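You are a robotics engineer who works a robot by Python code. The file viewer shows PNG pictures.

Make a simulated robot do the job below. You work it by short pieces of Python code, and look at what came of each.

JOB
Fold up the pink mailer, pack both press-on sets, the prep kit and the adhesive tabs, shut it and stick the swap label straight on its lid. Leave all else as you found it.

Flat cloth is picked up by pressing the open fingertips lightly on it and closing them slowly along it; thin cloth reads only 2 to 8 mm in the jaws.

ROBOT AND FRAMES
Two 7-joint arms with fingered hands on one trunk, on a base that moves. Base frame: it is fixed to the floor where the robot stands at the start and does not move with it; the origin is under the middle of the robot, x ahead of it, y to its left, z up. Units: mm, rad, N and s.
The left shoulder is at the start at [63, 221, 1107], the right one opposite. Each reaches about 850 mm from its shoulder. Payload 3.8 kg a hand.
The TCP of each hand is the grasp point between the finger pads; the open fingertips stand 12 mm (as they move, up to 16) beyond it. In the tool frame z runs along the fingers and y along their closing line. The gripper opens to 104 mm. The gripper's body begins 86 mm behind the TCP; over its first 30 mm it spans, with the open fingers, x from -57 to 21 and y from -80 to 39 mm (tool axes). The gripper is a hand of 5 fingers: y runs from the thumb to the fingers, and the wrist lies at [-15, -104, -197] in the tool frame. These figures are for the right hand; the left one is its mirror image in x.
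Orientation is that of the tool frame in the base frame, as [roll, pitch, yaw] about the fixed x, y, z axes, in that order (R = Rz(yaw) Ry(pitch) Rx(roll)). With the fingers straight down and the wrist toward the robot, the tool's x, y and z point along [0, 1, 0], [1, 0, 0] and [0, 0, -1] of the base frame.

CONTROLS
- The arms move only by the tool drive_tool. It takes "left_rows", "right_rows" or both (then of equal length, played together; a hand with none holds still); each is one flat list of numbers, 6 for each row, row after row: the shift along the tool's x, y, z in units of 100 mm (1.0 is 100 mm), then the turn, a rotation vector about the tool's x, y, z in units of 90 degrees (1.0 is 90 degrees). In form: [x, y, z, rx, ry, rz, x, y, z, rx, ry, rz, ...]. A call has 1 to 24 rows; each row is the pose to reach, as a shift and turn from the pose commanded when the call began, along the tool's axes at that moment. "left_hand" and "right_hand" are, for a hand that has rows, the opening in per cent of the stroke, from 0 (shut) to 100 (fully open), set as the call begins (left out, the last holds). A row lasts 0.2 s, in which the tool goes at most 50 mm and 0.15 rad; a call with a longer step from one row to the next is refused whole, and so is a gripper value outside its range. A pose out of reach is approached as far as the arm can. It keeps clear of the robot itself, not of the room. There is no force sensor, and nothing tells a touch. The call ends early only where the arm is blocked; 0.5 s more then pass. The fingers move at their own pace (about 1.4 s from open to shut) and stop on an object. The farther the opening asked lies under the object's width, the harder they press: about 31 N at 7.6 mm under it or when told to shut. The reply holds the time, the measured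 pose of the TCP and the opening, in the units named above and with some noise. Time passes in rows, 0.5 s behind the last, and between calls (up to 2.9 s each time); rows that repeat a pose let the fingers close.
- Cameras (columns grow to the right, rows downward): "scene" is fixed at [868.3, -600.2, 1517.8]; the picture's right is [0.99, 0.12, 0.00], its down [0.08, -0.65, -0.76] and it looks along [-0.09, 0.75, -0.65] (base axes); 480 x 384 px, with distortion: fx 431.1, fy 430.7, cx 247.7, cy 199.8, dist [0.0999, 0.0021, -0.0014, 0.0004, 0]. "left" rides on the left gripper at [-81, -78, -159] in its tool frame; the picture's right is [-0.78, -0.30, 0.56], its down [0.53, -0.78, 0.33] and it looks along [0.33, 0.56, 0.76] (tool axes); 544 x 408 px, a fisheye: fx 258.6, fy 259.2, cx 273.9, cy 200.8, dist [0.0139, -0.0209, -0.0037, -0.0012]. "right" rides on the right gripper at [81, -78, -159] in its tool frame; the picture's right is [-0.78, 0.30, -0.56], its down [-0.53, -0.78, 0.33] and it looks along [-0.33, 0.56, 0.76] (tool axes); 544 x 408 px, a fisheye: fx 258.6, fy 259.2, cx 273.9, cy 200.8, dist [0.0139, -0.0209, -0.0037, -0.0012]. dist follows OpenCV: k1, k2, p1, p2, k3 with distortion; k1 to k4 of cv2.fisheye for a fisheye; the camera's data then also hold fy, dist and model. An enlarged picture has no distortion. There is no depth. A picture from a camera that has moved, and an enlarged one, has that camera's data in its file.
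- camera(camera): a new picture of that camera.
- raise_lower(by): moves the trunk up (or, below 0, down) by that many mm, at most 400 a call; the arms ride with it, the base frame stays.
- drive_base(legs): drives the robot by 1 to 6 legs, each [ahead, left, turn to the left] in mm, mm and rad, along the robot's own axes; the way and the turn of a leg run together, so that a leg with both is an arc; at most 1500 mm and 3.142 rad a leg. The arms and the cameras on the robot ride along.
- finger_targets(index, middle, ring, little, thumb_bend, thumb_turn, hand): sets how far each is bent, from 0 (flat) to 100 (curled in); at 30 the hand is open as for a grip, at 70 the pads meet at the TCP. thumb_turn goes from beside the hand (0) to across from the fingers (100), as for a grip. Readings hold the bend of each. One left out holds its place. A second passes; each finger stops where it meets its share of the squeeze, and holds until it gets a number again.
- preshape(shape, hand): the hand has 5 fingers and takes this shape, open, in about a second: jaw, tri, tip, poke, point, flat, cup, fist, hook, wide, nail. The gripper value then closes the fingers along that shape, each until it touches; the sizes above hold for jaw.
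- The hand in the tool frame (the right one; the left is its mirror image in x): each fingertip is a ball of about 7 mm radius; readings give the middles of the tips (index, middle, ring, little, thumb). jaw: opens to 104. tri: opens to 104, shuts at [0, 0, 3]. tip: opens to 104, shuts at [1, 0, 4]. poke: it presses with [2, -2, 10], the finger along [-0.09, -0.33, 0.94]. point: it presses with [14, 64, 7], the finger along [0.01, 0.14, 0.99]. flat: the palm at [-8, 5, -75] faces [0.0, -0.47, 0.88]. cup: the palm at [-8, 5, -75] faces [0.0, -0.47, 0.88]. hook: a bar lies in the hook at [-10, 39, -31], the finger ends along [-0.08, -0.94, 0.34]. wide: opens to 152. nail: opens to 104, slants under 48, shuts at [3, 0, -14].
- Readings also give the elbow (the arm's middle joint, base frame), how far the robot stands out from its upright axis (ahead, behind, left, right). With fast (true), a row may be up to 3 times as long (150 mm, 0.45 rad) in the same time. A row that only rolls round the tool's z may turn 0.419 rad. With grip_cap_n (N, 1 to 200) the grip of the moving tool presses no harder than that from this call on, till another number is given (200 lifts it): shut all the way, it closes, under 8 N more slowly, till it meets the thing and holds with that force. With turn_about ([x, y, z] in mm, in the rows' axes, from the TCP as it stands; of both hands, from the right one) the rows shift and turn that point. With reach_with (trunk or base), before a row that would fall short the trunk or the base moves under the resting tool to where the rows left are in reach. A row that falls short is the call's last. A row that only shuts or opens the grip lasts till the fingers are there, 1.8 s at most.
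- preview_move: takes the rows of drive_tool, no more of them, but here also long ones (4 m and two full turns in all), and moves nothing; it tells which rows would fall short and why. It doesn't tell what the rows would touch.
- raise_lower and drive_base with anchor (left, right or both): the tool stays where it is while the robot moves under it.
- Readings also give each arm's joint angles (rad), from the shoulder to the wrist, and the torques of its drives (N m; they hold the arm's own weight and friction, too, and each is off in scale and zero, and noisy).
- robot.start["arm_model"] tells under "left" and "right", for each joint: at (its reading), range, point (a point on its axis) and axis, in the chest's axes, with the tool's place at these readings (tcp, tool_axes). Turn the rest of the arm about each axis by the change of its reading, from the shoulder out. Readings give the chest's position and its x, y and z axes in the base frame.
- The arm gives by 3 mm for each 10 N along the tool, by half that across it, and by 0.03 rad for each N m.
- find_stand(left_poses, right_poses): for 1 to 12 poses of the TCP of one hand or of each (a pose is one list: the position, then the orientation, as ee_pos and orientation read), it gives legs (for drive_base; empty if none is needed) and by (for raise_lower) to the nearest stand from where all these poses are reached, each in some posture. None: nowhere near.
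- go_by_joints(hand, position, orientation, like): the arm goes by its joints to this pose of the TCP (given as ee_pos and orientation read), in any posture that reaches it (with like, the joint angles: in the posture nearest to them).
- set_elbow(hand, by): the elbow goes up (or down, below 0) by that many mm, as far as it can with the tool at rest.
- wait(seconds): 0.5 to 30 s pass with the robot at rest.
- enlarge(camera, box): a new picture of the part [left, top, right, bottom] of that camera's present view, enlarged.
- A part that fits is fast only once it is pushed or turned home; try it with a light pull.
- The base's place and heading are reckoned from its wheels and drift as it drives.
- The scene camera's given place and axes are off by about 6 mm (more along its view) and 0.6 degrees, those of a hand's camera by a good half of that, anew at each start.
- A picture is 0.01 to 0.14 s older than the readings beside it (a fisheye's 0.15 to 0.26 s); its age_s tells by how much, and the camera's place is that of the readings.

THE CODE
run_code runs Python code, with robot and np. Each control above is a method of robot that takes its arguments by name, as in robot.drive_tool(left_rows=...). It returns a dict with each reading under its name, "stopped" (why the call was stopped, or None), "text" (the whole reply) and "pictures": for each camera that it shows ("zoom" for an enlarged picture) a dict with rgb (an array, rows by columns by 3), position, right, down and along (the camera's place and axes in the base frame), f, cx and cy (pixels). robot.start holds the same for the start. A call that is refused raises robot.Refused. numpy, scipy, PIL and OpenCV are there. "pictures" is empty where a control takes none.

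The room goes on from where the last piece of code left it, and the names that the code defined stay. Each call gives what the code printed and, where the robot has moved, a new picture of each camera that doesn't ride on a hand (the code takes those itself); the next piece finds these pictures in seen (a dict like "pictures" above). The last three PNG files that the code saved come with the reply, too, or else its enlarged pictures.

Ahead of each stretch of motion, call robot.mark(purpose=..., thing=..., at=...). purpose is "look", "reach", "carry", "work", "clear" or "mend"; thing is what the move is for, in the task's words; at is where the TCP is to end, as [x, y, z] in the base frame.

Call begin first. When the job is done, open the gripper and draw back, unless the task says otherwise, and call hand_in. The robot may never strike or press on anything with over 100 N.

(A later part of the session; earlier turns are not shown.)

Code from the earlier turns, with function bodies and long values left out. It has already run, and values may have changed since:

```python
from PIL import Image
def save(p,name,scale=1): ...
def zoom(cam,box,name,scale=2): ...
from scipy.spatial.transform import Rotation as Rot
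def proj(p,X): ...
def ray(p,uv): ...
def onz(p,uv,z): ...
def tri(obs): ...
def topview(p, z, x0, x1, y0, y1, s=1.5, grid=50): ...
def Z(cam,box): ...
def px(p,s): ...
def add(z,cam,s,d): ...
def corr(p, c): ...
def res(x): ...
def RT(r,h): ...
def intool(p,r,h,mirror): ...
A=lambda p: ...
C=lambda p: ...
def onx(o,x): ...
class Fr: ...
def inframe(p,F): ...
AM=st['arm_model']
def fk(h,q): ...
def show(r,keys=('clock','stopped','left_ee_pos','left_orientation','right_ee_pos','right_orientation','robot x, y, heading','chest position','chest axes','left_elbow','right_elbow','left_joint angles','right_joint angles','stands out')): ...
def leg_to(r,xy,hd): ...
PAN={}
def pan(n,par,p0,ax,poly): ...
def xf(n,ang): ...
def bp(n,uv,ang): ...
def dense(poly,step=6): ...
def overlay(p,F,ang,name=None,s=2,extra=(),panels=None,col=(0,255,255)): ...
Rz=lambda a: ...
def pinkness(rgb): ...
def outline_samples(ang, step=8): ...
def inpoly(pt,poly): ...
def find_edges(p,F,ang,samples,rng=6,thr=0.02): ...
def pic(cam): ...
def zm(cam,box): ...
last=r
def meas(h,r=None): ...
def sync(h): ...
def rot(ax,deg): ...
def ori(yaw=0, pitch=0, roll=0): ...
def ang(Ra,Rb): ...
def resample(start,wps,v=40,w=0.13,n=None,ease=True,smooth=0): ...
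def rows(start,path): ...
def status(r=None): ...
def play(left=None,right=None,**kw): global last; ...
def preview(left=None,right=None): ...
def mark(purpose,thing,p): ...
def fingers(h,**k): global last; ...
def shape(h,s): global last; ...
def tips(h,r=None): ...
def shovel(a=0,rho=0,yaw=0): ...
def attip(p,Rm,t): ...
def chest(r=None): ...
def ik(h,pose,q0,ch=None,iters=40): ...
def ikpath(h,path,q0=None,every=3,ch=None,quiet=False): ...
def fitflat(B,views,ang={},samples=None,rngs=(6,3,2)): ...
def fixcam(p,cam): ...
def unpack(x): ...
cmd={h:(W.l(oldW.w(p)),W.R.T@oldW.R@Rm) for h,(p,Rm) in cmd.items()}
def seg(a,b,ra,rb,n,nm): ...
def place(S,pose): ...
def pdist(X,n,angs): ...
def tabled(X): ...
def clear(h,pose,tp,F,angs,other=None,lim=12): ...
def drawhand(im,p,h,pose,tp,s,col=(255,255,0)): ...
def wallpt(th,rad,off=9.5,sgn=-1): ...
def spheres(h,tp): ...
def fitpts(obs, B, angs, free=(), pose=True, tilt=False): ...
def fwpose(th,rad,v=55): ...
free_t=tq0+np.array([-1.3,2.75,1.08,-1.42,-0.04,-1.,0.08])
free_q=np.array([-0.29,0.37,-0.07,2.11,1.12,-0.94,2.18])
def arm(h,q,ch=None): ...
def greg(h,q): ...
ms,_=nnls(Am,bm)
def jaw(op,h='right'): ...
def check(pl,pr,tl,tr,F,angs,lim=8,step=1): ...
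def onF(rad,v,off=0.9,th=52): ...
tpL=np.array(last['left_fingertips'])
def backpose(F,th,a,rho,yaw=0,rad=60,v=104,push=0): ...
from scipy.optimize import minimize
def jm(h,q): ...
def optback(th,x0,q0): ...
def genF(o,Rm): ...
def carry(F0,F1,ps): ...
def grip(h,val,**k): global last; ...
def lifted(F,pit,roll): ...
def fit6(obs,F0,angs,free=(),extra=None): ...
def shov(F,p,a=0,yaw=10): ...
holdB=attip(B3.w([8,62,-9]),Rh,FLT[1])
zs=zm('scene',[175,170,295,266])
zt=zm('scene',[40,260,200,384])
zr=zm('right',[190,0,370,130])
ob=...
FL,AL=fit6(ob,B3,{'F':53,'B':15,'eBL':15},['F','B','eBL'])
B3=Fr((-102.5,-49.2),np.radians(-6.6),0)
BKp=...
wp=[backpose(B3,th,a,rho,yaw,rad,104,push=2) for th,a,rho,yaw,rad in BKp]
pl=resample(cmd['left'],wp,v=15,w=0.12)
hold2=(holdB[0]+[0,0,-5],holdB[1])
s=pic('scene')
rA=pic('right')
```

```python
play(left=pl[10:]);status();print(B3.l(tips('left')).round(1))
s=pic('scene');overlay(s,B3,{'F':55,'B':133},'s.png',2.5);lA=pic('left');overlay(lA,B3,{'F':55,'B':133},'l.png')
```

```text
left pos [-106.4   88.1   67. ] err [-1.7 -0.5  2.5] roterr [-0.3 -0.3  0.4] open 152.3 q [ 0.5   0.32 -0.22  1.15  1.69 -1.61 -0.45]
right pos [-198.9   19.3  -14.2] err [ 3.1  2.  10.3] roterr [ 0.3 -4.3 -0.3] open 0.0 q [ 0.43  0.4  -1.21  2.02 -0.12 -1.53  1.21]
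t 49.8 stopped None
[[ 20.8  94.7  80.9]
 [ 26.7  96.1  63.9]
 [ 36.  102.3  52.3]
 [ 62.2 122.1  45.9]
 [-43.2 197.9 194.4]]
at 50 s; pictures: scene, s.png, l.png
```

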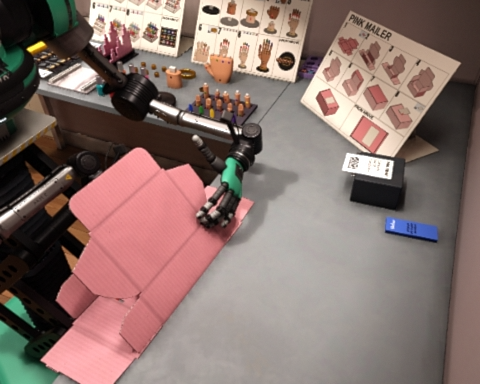

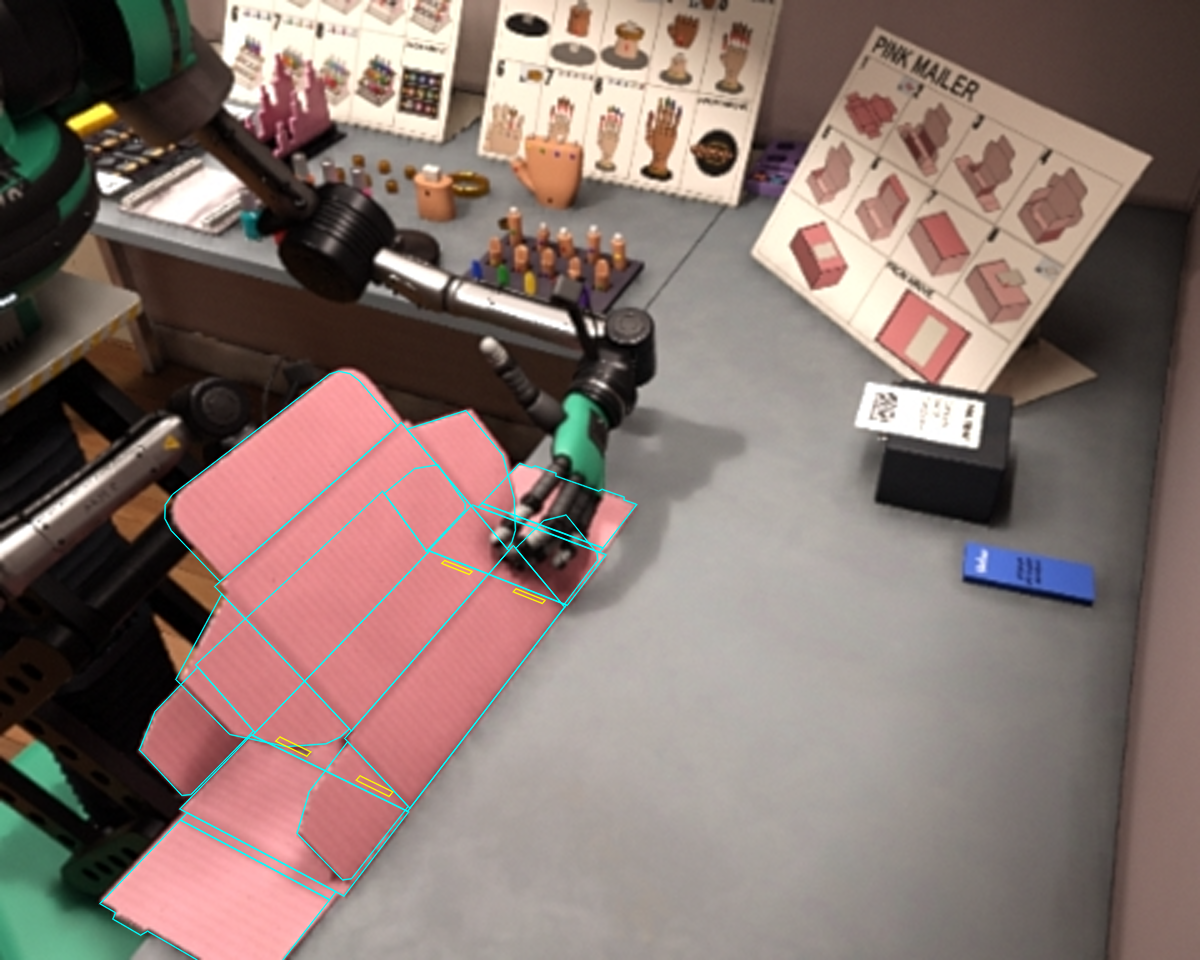

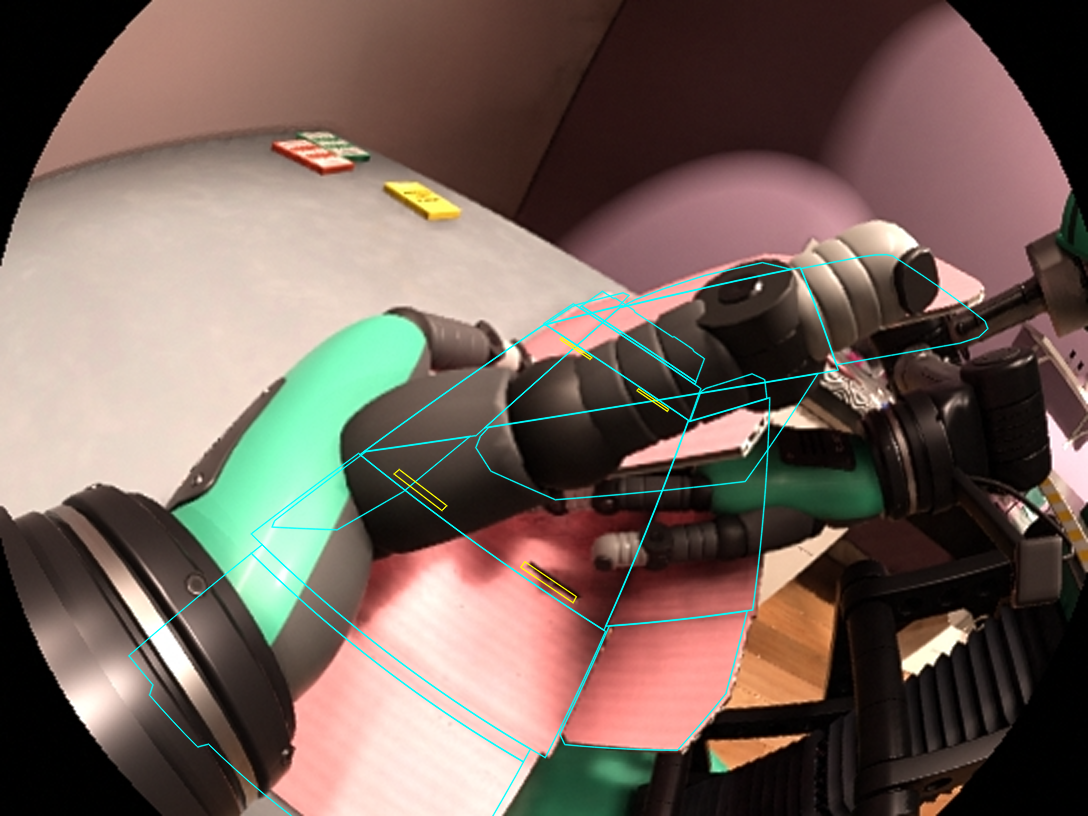

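```python
def ik(h,pose,q0,ch=None,iters=40):
    cp,cR=ch or chest();pt=cR.T@(pose[0]-cp);Rt=cR.T@pose[1];q=np.array(q0,float);rg=np.array(AM[h]['range']).copy();rg[3,0]=.2;mid=rg.mean(1);half=(rg[:,1]-rg[:,0])/2
    for it in range(iters):
        p,Rm,pts,axs=fk(h,q);e=np.r_[(pt-p)/300,Rot.from_matrix(Rt@Rm.T).as_rotvec()]
        J=np.vstack([np.cross(axs,p-pts).T/300,axs.T]);Ji=J.T@np.linalg.inv(J@J.T+3e-3*np.eye(6))
        x=(q-mid)/half;g=-(x**9)*0.1*(it<iters-8)
        dq=Ji@e+(np.eye(7)-np.linalg.pinv(J)@J)@g;dq*=min(1,0.2/(abs(dq).max()+1e-9));q=np.clip(q+dq,rg[:,0],rg[:,1])
    p,Rm,pts,axs=fk(h,q)
    return q,np.linalg.norm(pt-p),np.degrees(ang(Rm,Rt)),pts@cR.T+cp
FLT=np.array([[12,93.4,-22.8],[-10.6,107.1,-19.9],[-32.2,95.3,-21.1],[-54,75,-36],[41.3,56.4,-46.9]])
def flatp(F,p,yaw,pit,k=1): return attip(F.w(p),F.R@ori(yaw,pit),FLT[k])
pl1=resample(cmd['left'],[backpose(B3,154,-46,124,-16,59,104,push=2)],v=10,w=.08)
out=[flatp(B3,[2,62,13],9,0),flatp(B3,[-50,50,40],16,3),flatp(B3,[-105,25,74],28,6),flatp(B3,[-150,-30,82],40,6),flatp(B3,[-185,-125,70],42,2)]
pr=resample(cmd['right'],out,v=30,smooth=0)
check([pl1[-1]],pr,tpL,FLT,B3,{'B':151,'F':55},lim=4);ikpath('right',pr);preview(right=pr)
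end=backpose(B3,173,-50,133,-18,59,104,push=2)
check([end],[pr[-1]],tpL,FLT,B3,{'B':171,'lid':-14,'F':55},lim=20);print(ikpath('left',pl1+[end],quiet=True))
```

```text
0 L B/ring:-5 B/middle:1 lid/middle:1 eBL/ring:2 OTHER index/middle:33 | R T/wrist:-36 F/thumb:-5 T/palm:-5 lid/palm:-4 base/middle:-1 base/ring:1 table/middle:1 base/index:2 lid/middle:2 table/ring:2 lid/little:4
1 L B/ring:-5 B/middle:1 lid/middle:1 eBL/ring:2 OTHER index/index:39 | R T/wrist:-25 T/palm:-4 lid/palm:-4 F/thumb:-3 lid/middle:0 lid/little:1
2 L B/ring:-5 B/middle:1 lid/middle:1 eBL/ring:2 | R F/thumb:-3 T/palm:-2 lid/palm:-2 T/wrist:1 lid/little:2 lid/middle:3
3 L B/ring:-5 B/middle:1 lid/middle:1 eBL/ring:2 | R T/palm:-3 lid/little:0 T/little:2 T/middle:3
4 L B/ring:-5 B/middle:1 lid/middle:1 eBL/ring:2 | R T/palm:-4 T/little:-2 lid/little:-2 F/index:2 T/middle:3
5 L B/ring:-5 B/middle:1 lid/middle:1 eBL/ring:2 | R T/palm:-5 T/little:-3 T/middle:3 lid/little:3
6 L B/ring:-5 B/middle:1 lid/middle:1 eBL/ring:2 | R T/little:-1 T/palm:-1
7 L B/ring:-5 B/middle:1 lid/middle:1 eBL/ring:2 | R T/little:2
8 L B/ring:-5 B/middle:1 lid/middle:1 eBL/ring:2 | R 
9 L B/ring:-5 B/middle:1 lid/middle:1 eBL/ring:2 | R 
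10 L B/ring:-5 B/middle:1 lid/middle:1 eBL/ring:2 | R 
11 L B/ring:-5 B/middle:1 lid/middle:1 eBL/ring:2 | R 
12 L B/ring:-5 B/middle:1 lid/middle:1 eBL/ring:2 | R 
0 [ 0.43  0.4  -1.21  2.03 -0.11 -1.54  1.2 ] err 0.0 0.0 elbow [-403. -312.  152.] wrist [-301.   -1.  188.]
3 [ 0.34  0.63 -1.3   2.36 -0.23 -1.5   1.16] err 0.0 0.0 elbow [-437. -374.  169.] wrist [-378.  -52.  212.]
6 [ 0.27  1.06 -1.35  2.51 -0.28 -1.24  1.12] err 60.5 7.4 elbow [-471. -465.  248.] wrist [-413. -146.  194.]
9 [ 0.2   1.69 -1.38  2.51 -0.44 -0.79  1.33] err 158.4 17.4 elbow [-504. -518.  417.] wrist [-435. -296.  183.]
12 [ 0.22  2.02 -1.52  2.51 -0.8  -0.53  1.67] err 155.7 16.4 elbow [-522. -500.  510.] wrist [-468. -370.  212.]
right hand would fall short: row 6, 7, 8, 9, 10, 11, 12, 13 (row 6: the arm would meet the robot's body; short by 23.0 mm and 0.07 rad; the last pose is in reach with the trunk moved by 100.0 mm; with reach_with the robot looks for a place from which the rows are in reach)
right fingertips at the last pose, as now bent (base frame): [[390.0, -64.0, 877.0], [408.0, -81.0, 872.0], [408.0, -105.0, 877.0], [395.0, -134.0, 888.0], [341.0, -52.0, 897.0]]
0 L B/ring:-4 eBL/little:3 B/little:4 B/middle:4 eBL/ring:4 lid/middle:4 base/ring:7 lid/ring:7 dL/middle:8 dL/ring:9 table/ring:9 lid/index:10 base/little:11 oL/little:11 oL/ring:13 table/little:13 eBL/middle:14 dL/index:16 B/index:17 base/middle:17 table/middle:19 | R 
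(array([ 0.40144712,  0.41435785, -0.31961447,  1.27717715,  1.67566659,
       -1.46286203, -0.76098046]), np.float64(4.582862941503293e-13))
at 50 s; pictures: scene
```

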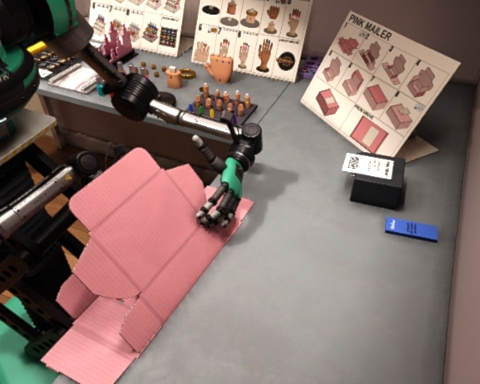

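```python
SH={h:chest()[0]+chest()[1]@np.array(AM[h]['point'][1]) for h in ('left','right')}
def mind(h,S,ps,F,an,skip=()):
    X=place(S,ps);Xl=F.l(X);o={n:(pdist(Xl,n,an)-S[:,3]).min() for n in PAN if n not in skip};o['table']=(tabled(X)-S[:,3]).min();return o
def wristd(h,ps): return np.linalg.norm(ps[0]+ps[1]@[15 if h=='left' else -15,-104,-197]-SH[h])
SF=spheres('right',FLT);an={'B':149,'lid':-5,'F':55}
def pose_(x,v): return attip(B3.w([x[0],v,x[1]]),B3.R@ori(x[2],x[3],x[4]),FLT[1])
x=np.array([2,14,9,0,0.]);out=[]
for v in (45,20,-10,-45,-85,-130,-175):
    xp=x.copy()
    def f(x):
        ps=pose_(x,v);d=mind('right',SF,ps,B3,an)
        return sum(max(0,5-a)**2 for a in d.values())+max(0,292-wristd('right',ps))**2*.3+.01*(x[0]-(xp[0]-18))**2+.004*(x[1]-xp[1]-10)**2+.02*(x[2]-xp[2]-9)**2+.03*(x[3]-xp[3])**2+.03*(x[4]-xp[4])**2+.01*x[4]**2
    x=minimize(f,xp+[-18,10,9,2,0],method='Nelder-Mead',options=dict(maxfev=300,initial_simplex=xp+[-18,10,9,2,0]+np.vstack([np.zeros(5),np.eye(5)*7]))).x
    ps=pose_(x,v);out.append(ps);print(v,x.round(0),round(wristd('right',ps)),clear('right',ps,FLT,B3,an,None,6))
pr=resample(cmd['right'],[flatp(B3,[2,62,13],9,0)]+out,v=30);ikpath('right',pr);preview(right=pr)
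check([end],[pr[-1]],tpL,FLT,B3,{'B':171,'lid':-14,'F':55},lim=12)
```

```text
45 [-22.  40.  13.   5.   1.] 331 F/thumb:5 T/wrist:5
20 [-39.  48.  21.   6.   1.] 292 F/thumb:5 lid/little:5
-10 [-54.  56.  30.  20.   2.] 291 F/index:5 F/ring:5 F/thumb:5
-45 [-70.  65.  42.  23.   2.] 292 F/index:5
-85 [-88.  75.  51.  23.   2.] 297 F/index:6
-130 [-106.   85.   60.   23.    1.] 319 
-175 [-124.   95.   69.   23.    1.] 353 
0 [ 0.43  0.4  -1.21  2.03 -0.11 -1.54  1.2 ] err 0.0 0.0 elbow [-403. -312.  152.] wrist [-300.   -1.  188.]
3 [ 0.35  0.75 -1.25  2.36 -0.19 -1.37  1.17] err 0.0 0.0 elbow [-437. -402.  189.] wrist [-358.  -83.  203.]
6 [ 0.21  1.14 -1.27  2.37 -0.62 -0.81  1.45] err 0.0 0.0 elbow [-481. -477.  265.] wrist [-391. -181.  151.]
9 [ 0.13  1.54 -1.17  2.35 -1.23 -0.37  2.09] err 0.0 0.0 elbow [-496. -515.  374.] wrist [-386. -297.  154.]
12 [-0.5   1.94 -0.64  2.24 -2.07 -0.6   3.  ] err 0.3 0.4 elbow [-441. -503.  472.] wrist [-374. -396.  168.]
14 [-0.84  2.32 -0.56  2.13 -1.96 -1.03  3.  ] err 0.0 0.0 elbow [-345. -448.  505.] wrist [-365. -444.  176.]
every row is in reach
right fingertips at the last pose, as now bent (base frame): [[424.0, -142.0, 898.0], [448.0, -149.0, 897.0], [458.0, -171.0, 898.0], [458.0, -205.0, 900.0], [372.0, -157.0, 903.0]]
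0 L B/ring:-4 eBL/little:3 B/little:4 B/middle:4 eBL/ring:4 lid/middle:4 base/ring:7 lid/ring:7 dL/middle:8 dL/ring:9 table/ring:9 lid/index:10 base/little:11 oL/little:11 | R
at 50 s; pictures: scene
```

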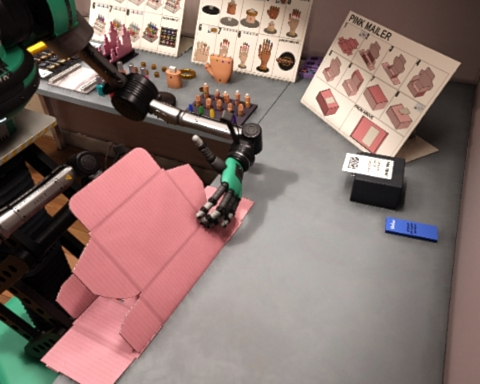

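```python
out=[pose_([-22,40,13,5,1],45),pose_([-39,48,21,7,1],20),pose_([-50,53,31,16,2],-10),pose_([-60,58,43,17,2],-48),pose_([-72,65,52,15,2],-95),pose_([-82,70,56,12,1],-145),pose_([-88,74,57,8,0],-202)]
pr=resample(cmd['right'],[flatp(B3,[2,62,13],9,0)]+out,v=32)
for ps in pr: print(round(wristd('right',ps)),clear('right',ps,FLT,B3,an,None,5))
ikpath('right',pr);preview(right=pr)
check([end],[pr[-1]],tpL,FLT,B3,lambda i:{'B':160,'F':55},lim=12)
```

```text
379 T/wrist:-20 F/thumb:-5 base/middle:-1 base/ring:1 table/middle:1 base/index:2 table/ring:2 table/index:4
344 T/wrist:-3 F/thumb:3
313 F/thumb:5
290 F/thumb:3
284 F/thumb:-1
283 F/thumb:3
282 
285 
289 dR/little:2
294 dR/little:2
299 
304 
310 
314 
0 [ 0.43  0.4  -1.21  2.03 -0.11 -1.54  1.2 ] err 0.0 0.0 elbow [-403. -312.  152.] wrist [-301.   -1.  188.]
3 [ 0.34  0.82 -1.26  2.37 -0.23 -1.27  1.19] err 0.0 0.0 elbow [-444. -418.  201.] wrist [-364.  -99.  194.]
6 [ 0.27  1.31 -1.24  2.4  -0.45 -0.61  1.38] err 0.0 0.0 elbow [-480. -499.  312.] wrist [-371. -225.  165.]
9 [ 0.39  1.67 -1.29  2.36 -0.97 -0.13  1.93] err 0.0 0.0 elbow [-502. -518.  414.] wrist [-355. -332.  186.]
12 [ 1.27  1.94 -2.02  2.3  -0.95  0.3   1.79] err 0.0 0.0 elbow [-589. -506.  428.] wrist [-358. -410.  215.]
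13 [ 1.25  1.97 -1.97  2.28 -0.92  0.35  1.74] err 0.0 0.0 elbow [-596. -504.  435.] wrist [-359. -423.  220.]
every row is in reach
right fingertips at the last pose, as now bent (base frame): [[451.0, -175.0, 880.0], [473.0, -187.0, 877.0], [479.0, -210.0, 880.0], [473.0, -242.0, 889.0], [399.0, -177.0, 896.0]]
0 L B/ring:-8 B/middle:-7 lid/middle:-7 eBL/little:-4 eBL/ring:-4 lid/index:-3 B/little:-2 dL/middle:1 dL/index:5 base/ring:7 eBL/middle:7 B/index:8 lid/ring:8 table/ring:9 dL/ring:10 base/little:11 oL/little:11 | R
at 50 s; pictures: scene
```

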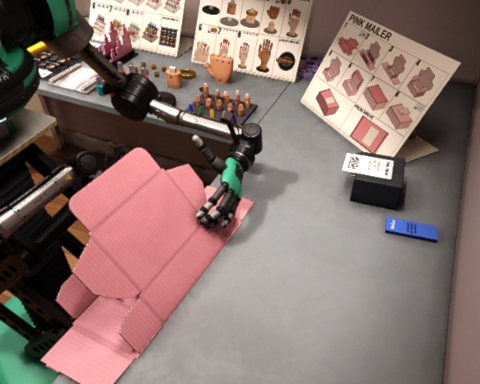

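```python
mark('work','pink mailer, back wall',pl1[-1][0])
print(len(pl1))
play(left=pl1,right=[cmd['right']]*len(pl1)+[pr[0]]);status();print(B3.l(tips('left')).round(1),B3.l(tips('right')).round(1))
s=pic('scene');overlay(s,B3,{'F':55,'B':151,'lid':-8},'s.png',2.5)
```

```text
3
left pos [-117.1   91.2   44.5] err [0.7 0.3 2.6] roterr [-0.6 -0.4  0.3] open 152.3 q [ 0.42  0.34 -0.22  1.24  1.66 -1.56 -0.62]
right pos [-197.6   19.3   -5.3] err [3.5 1.2 5.7] roterr [-0.  -2.1 -0.3] open 95.9 q [ 0.43  0.4  -1.22  2.05 -0.15 -1.55  1.22]
t 51.1 stopped None
[[  5.8  94.6  63.2]
 [ 15.1  97.2  48.5]
 [ 26.  102.8  39.4]
 [ 53.4 122.3  37.5]
 [-75.1 194.3 168.9]] [[ -9.5  83.2  20.1]
 [ -6.5  61.4   4.9]
 [ -0.9  38.7  21.5]
 [-18.6  13.9  33. ]
 [-53.6 106.4  42.5]]
at 51 s; pictures: scene, s.png
```

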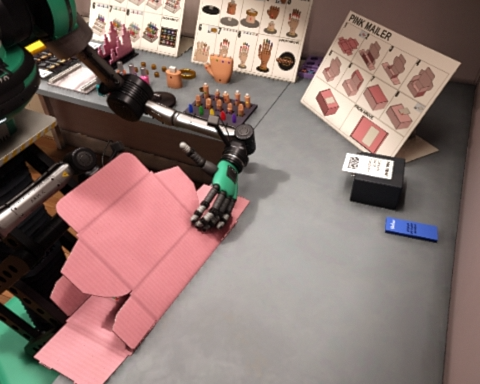

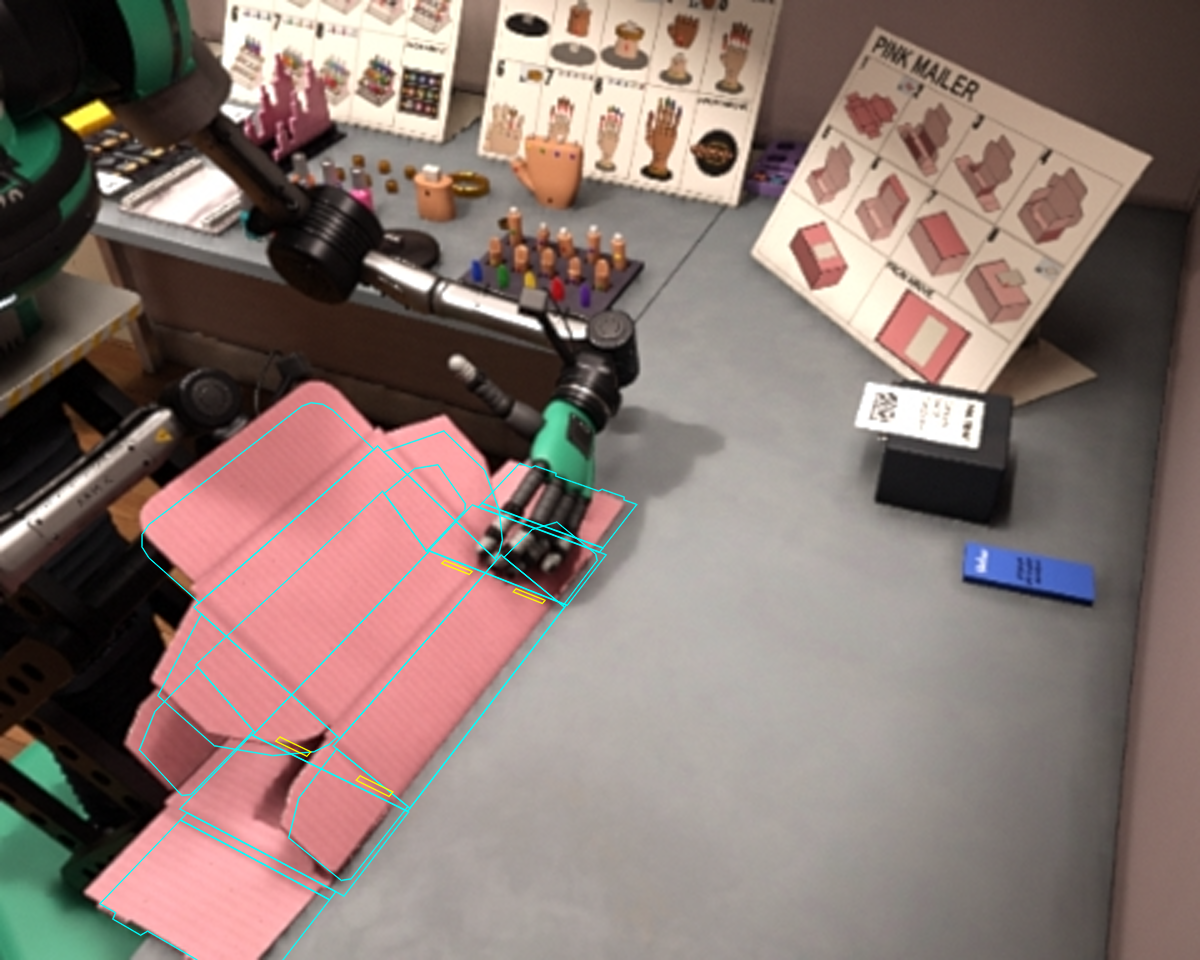

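```python
zt=zm('scene',[25,260,185,384]);overlay(zt,B3,{'F':55,'B':145},'b.png',2.5)
lA=pic('left');overlay(lA,B3,{'F':55,'B':145},'l.png');rA=pic('right');save(rA,'r.png',1.5)
print(last['right_fingertips'],last['right_bend'],last['left_fingertips'])
def force(h,pt,r=None):
    r=r or last;q=r[h+'_joint angles'];dt=np.array(r[h+'_joint torques'])-greg(h,q)@ms-(free_t-greg('left',free_q)@ms)*(h=='left')
    p,Rm,pts,axs=arm(h,q);J=np.cross(axs,pt-pts)/1000;wg=1/np.array([.8,.8,.5,.5,.2,.2,.1]);F_=np.linalg.lstsq(J*wg[:,None],dt*wg,rcond=None)[0];return F_.round(1),(J@F_-dt).round(2)
print(force('left',tips('left')[2]),force('right',tips('right')[1]))
```

```text
[[11.8, 96.1, -23.8], [-10.2, 95.6, -8.6], [-33.5, 97.9, -25.1], [-55.4, 76.9, -36.9], [41.3, 56.4, -46.9]] [0.0, 8.0, 0.0, 0.0, 70.0, 0.0] [[-6.8, 59.0, 1.2], [10.6, 60.2, 3.1], [25.3, 61.8, -0.8], [46.9, 66.8, -26.1], [-107.7, -40.1, -86.2]]
(array([-3.3, -0.6, -3.7]), array([-0.11,  0.31, -0.17, -0.32,  0.11,  0.03, -0.03])) (array([ -0.1,   0.8, -10.2]), array([0.4 , 0.8 , 0.64, 0.4 , 0.29, 0.09, 0.09]))
at 51 s; pictures: b.png, l.png, r.png
```

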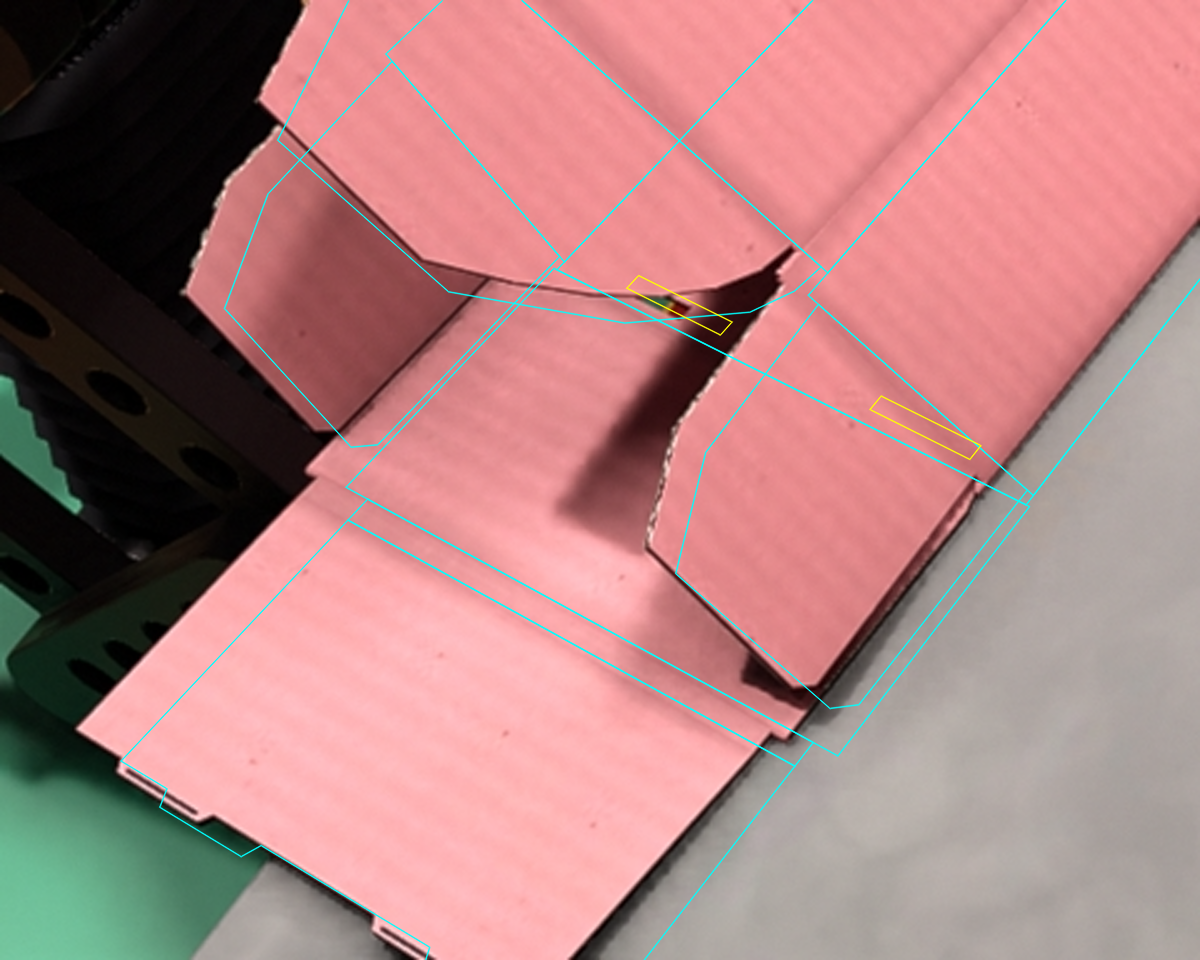

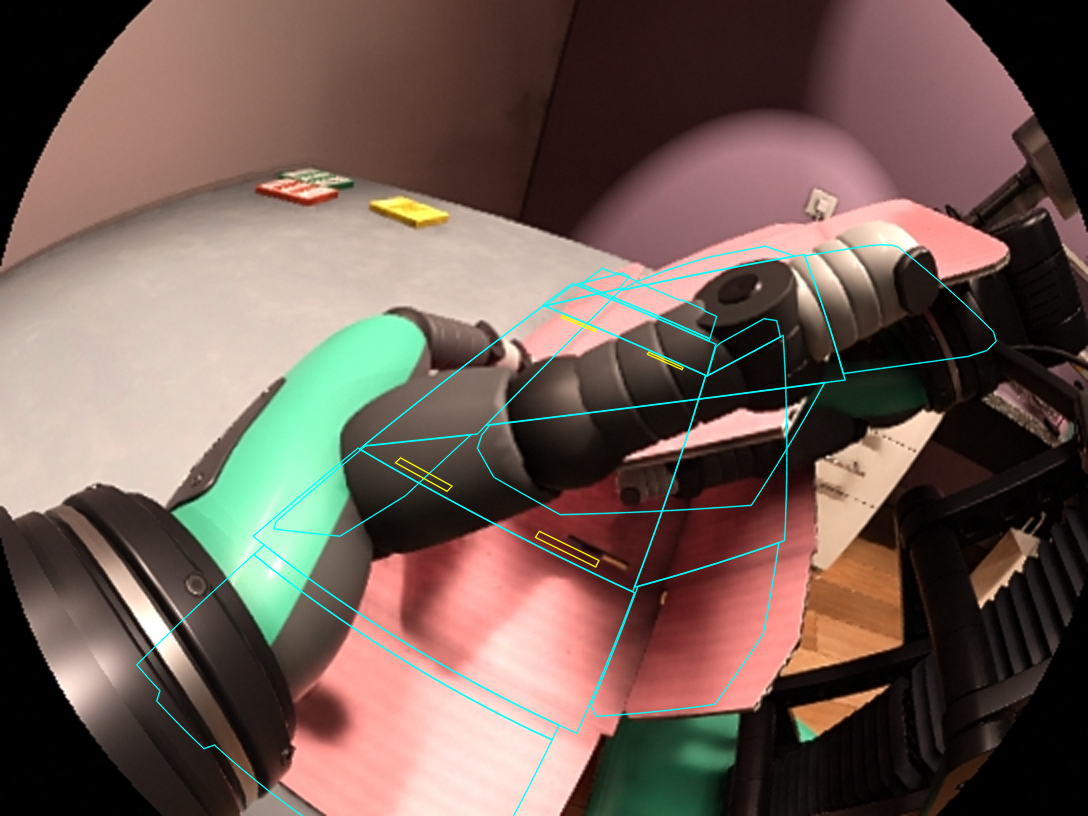

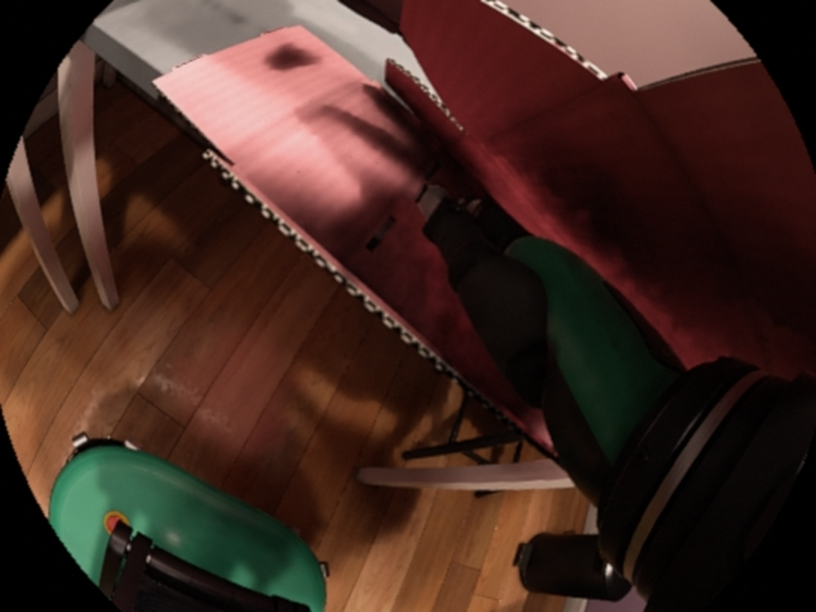

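```python
ob=[(zt,'iR',(-68.4,-270),px((77,728),2.5)),(zt,'oR',(-75.5,-192.4),px((305,470),2.5)),(zt,'oR',(75.5,-192.4),px((788,738),2.5)),(zt,'eFR',(-129.2,-185.5),px((187,292),2.5)),(zt,'eBR',(129.2,-185.4),px((647,545),2.5)),(zt,'dR',(262.9,-171.1),px((259,98),2.5)),(zt,'lid',(150,-108),px((792,246),2.5)),(lA,'base',(-39.2,112.3),px((598,553),2)),(lA,'oL',(-75.5,192.4),px((612,737),2)),(lA,'eFL',(-129.2,185.5),px((757,709),2))]
B3,A_=fitpts(ob,B3,{'F':55,'B':145,'lid':0},['F','B','lid'])
out=[pose_([-14,41,13,5,1],45),pose_([-34,50,21,7,1],20),pose_([-47,55,31,16,2],-10),pose_([-58,59,43,17,2],-48),pose_([-68,65,52,15,2],-95),pose_([-76,70,56,12,1],-145),pose_([-80,74,57,8,0],-202)]
pr=resample(cmd['right'],[(cmd['right'][0]+[0,0,14],cmd['right'][1])]+out,v=32)
an={'F':A_['F'],'B':148,'lid':-4}
for ps in pr: print(round(wristd('right',ps)),clear('right',ps,FLT,B3,an,None,3))
preview(right=pr)
pl=[(cmd['left'][0]+[0,0,-z],cmd['left'][1]) for z in (3,5)]
print(B3.l(tips('left')).round(1))
```

```text
pose [-115.8  -49.1] -6.4 {'F': 56.5, 'B': 135.9, 'lid': 2.9} res mm [4.  0.9 0.8 1.2 1.7 0.8 1.6 3.4 2.6 2.2]
368 T/wrist:-36 lid/palm:-6 lid/little:-5 lid/middle:-3 T/palm:0 lid/ring:1 lid/index:2
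333 T/wrist:-8 lid/little:1 lid/palm:3
303 lid/little:3
283 
277 F/thumb:0
276 
276 
280 
285 dR/little:1
291 dR/little:1
296 
302 
309 
313 
every row is in reach
right fingertips at the last pose, as now bent (base frame): [[445.0, -175.0, 879.0], [460.0, -192.0, 864.0], [474.0, -210.0, 880.0], [469.0, -242.0, 889.0], [394.0, -178.0, 896.0]]
[[ 19.3  96.   63.2]
 [ 28.7  98.6  48.5]
 [ 39.6 104.1  39.4]
 [ 67.  123.5  37.5]
 [-61.2 196.  168.9]]
at 51 s; pictures: scene
```

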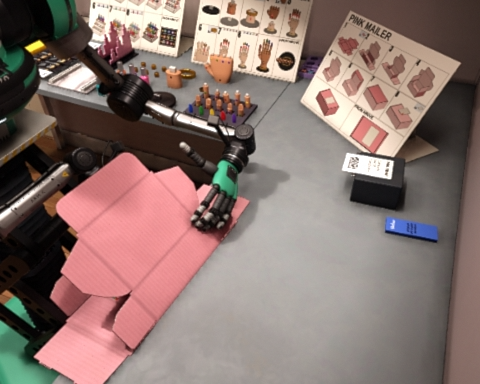

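```python
pl=[(cmd['left'][0]+[0,0,-z],cmd['left'][1]) for z in (4,7,9)]
mark('clear','pink mailer, floor panel',pr[-1][0])
play(left=pl,right=[(pr[0][0]+[0,0,-4],pr[0][1])]+pr[1:3]);status();print(B3.l(tips('left')).round(1),B3.l(tips('right')).round(1),last['right_fingertips'],force('left',tips('left')[2]))
s=pic('scene');overlay(s,B3,{'F':55,'B':150,'lid':-8},'s.png',2.5)
```

```text
left pos [-116.4   89.    36.8] err [ 1.5 -1.9  3.9] roterr [-0.8 -1.1  0.4] open 152.3 q [ 0.42  0.34 -0.22  1.21  1.66 -1.56 -0.66]
right pos [-243.   -25.    16.3] err [-1.3 -0.4  1.3] roterr [ 0.2 -0.  -0.3] open 95.9 q [ 0.37  0.69 -1.29  2.33 -0.23 -1.43  1.22]
t 52.7 stopped None
[[ 20.1  94.   56.1]
 [ 30.6  94.7  43.2]
 [ 42.4 101.9  32.6]
 [ 68.1 121.5  31. ]
 [-62.  194.2 160.4]] [[-43.6  47.9  50.5]
 [-28.7  28.9  42.6]
 [-29.1   5.8  49.4]
 [-43.2 -22.6  60.1]
 [-92.3  63.3  69.9]] [[11.8, 96.1, -23.8], [-10.9, 103.8, -15.5], [-32.7, 97.4, -23.5], [-55.4, 76.9, -36.9], [41.3, 56.4, -46.9]] (array([-2.6, -1. , -7. ]), array([ 0.15,  0.23, -0.15, -0.07,  0.03,  0.01,  0.  ]))
at 53 s; pictures: scene, s.png
```

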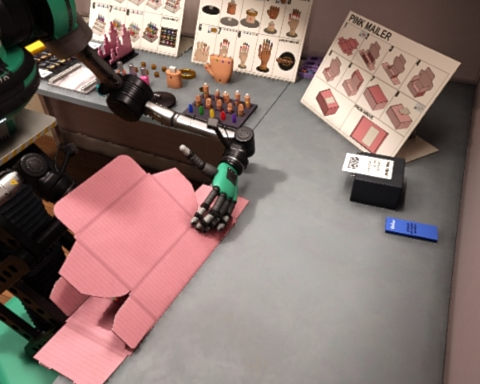

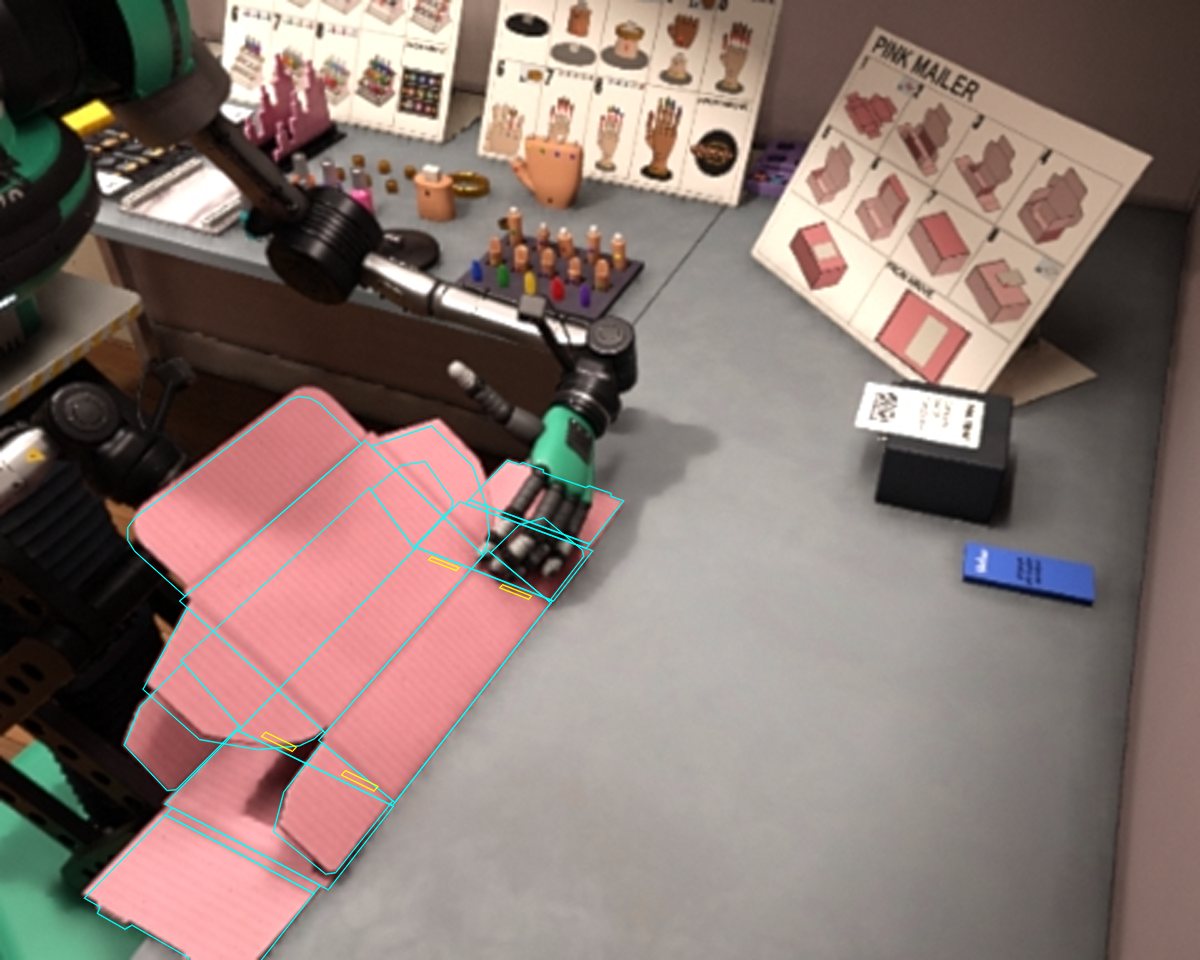

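```python
wp=[backpose(B3,160,-48,128,-17,48,104,push=6),backpose(B3,173,-50,133,-18,49,104,push=6)]
pl=resample(cmd['left'],wp,v=7,w=.06);rest=pr[3:]
print(len(pl),len(rest),B3.l(cmd['left'][0]+cmd['left'][1]@tpL[2]),[B3.l(p+R_@tpL[2]).round(0) for p,R_ in pl])
mark('work','pink mailer, back wall',pl[-1][0])
play(left=[cmd['left']]*(len(rest)-2)+pl,right=rest);status();print(B3.l(tips('left')).round(1),force('left',tips('left')[2]))
s=pic('scene');overlay(s,B3,{'F':55,'B':170,'lid':-12},'s.png',2.5);overlay(pic('right'),B3,{'F':55,'B':170,'lid':-12},'r.png')
```

```text
4 11 [ 38.34416405 105.33195595  23.60485301] [array([ 34., 105.,  21.]), array([ 30., 104.,  18.]), array([ 28., 104.,  14.]), array([ 26., 104.,   9.])]
left pos [-129.5   90.8   13.6] err [ 0.3 -1.2  0.1] roterr [-0.   0.2  0.2] open 152.3 q [ 0.36  0.37 -0.25  1.3   1.61 -1.49 -0.75]
right pos [-293.7 -314.5   39.6] err [-2.  -0.5  0.2] roterr [ 0.3 -0.5 -0.3] open 0.0 q [-0.43  2.23 -0.75  2.3  -1.86 -0.58  3.01]
t 56.6 stopped None
[[  3.4  91.8  33.1]
 [ 13.8  95.6  19.1]
 [ 26.4 101.9   8.9]
 [ 54.6 119.6  15.9]
 [-87.7 186.  135.6]] (array([-1.5, -0.1,  0.5]), array([ 0.71,  0.88, -0.55, -0.04,  0.02,  0.02, -0.06]))
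at 57 s; pictures: scene, s.png, r.png
```

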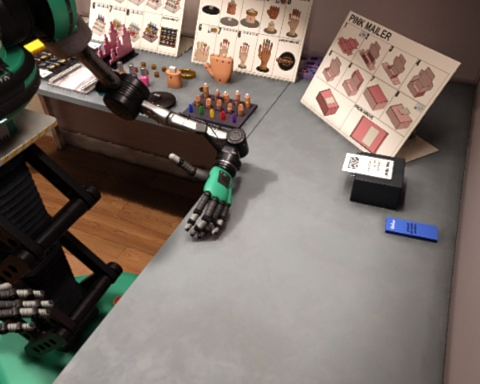

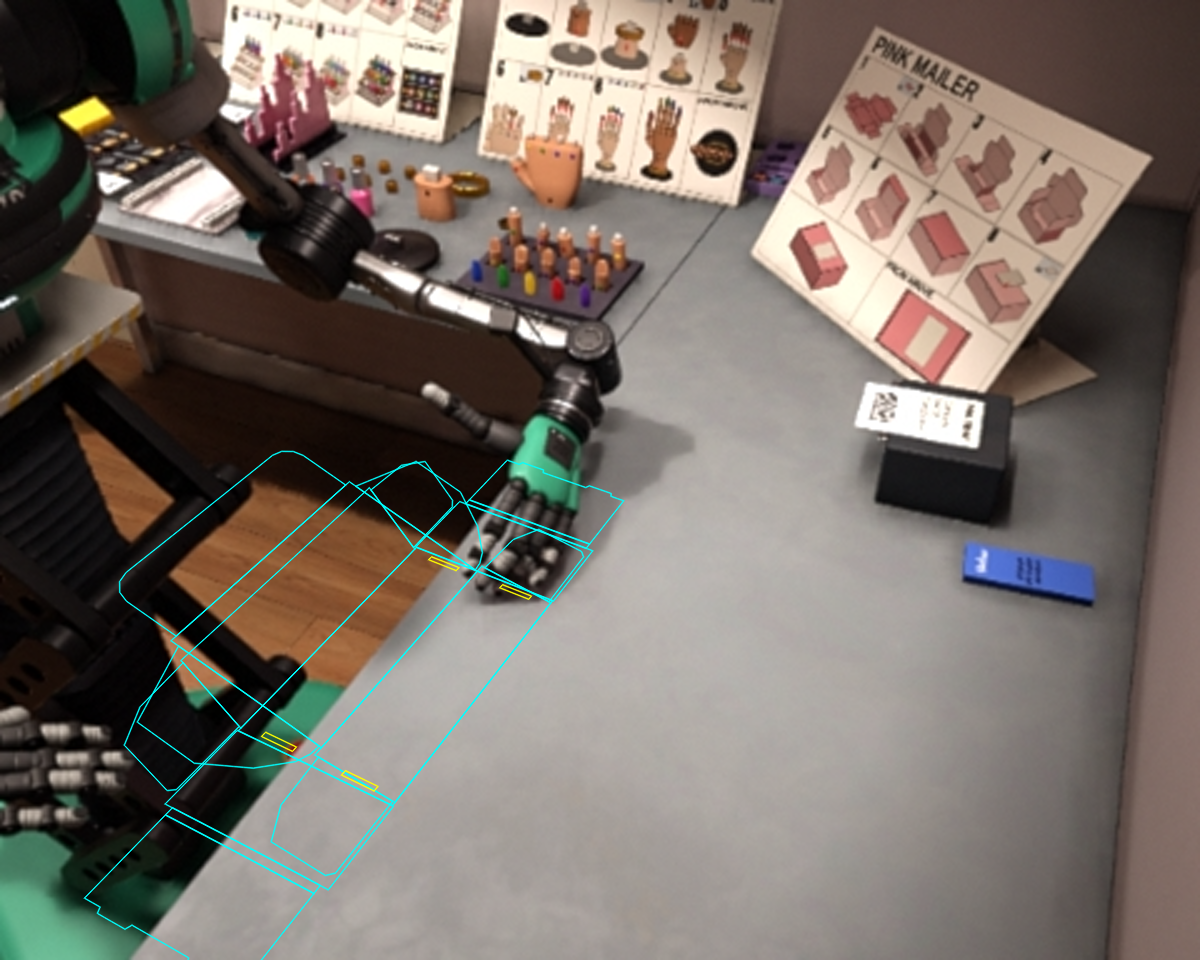

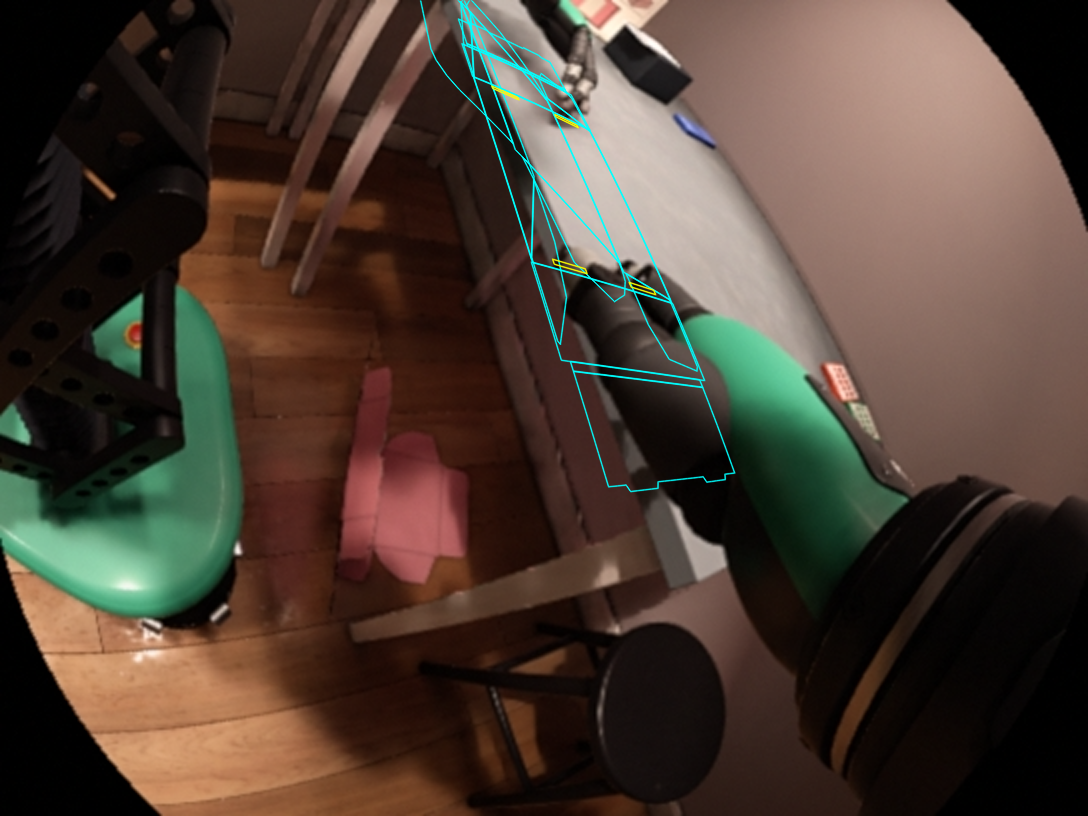

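```python
rF=pic('right');zf=zm('right',[150,170,260,305]);save(zf,'a.png',2.2)
lF=pic('left');save(lF,'l.png',2)
Image.fromarray(topview(rF,-802,-700,500,-800,600,0.7,100)).save('b.png')
print(last['text'])
```

```text
clock: 56.6
left_ee_pos: [630.8, 116.4, 816.0]
left_orientation: [2.764, 0.772, 0.111]
left_opening: 152.3
left_shape: fingers
left_bend: [31.0, 30.0, 30.0, 16.0, 15.0, 3.0]
left_fingertips: [[-6.8, 59.0, 1.2], [10.9, 59.2, 3.8], [28.1, 59.9, 1.4], [46.9, 66.8, -26.1], [-107.7, -40.1, -86.2]]
left_joint angles: [0.363, 0.372, -0.253, 1.3, 1.611, -1.492, -0.752]
left_joint torques: [9.68, 2.75, 3.6, 5.78, 0.87, -0.01, -0.2]
left_elbow: [414.0, 400.1, 956.8]
right_ee_pos: [379.9, -241.7, 842.0]
right_orientation: [2.992, 0.003, 2.222]
right_opening: 0.0
right_shape: flat
right_bend: [0.0, 0.0, 0.0, 0.0, 70.0, 0.0]
right_fingertips: [[11.8, 96.1, -23.8], [-10.9, 103.8, -15.5], [-32.7, 97.4, -23.5], [-55.4, 76.9, -36.9], [41.3, 56.4, -46.9]]
right_joint angles: [-0.428, 2.234, -0.754, 2.295, -1.859, -0.581, 3.011]
right_joint torques: [5.56, 7.03, 1.6, -0.63, -0.12, -0.8, -0.03]
right_elbow: [233.8, -365.0, 1344.7]
left joints allow a turn about the tool's z of: [0.873, -3.491]
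right joints allow a turn about the tool's z of: [0.698, -0.698]
trunk travel left (down, up): [-287.0, 169.0]
robot x, y, heading: [203.3, 116.3, -0.225]
stands out: [509.0, 346.0, 386.0, 535.0]
chest position: [201.6, 117.0, 1214.7]
chest axes: [[0.9722, -0.2211, -0.0775], [0.2218, 0.9751, 0.0], [0.0756, -0.0172, 0.997]]
at 57 s; pictures: a.png, l.png, b.png
```

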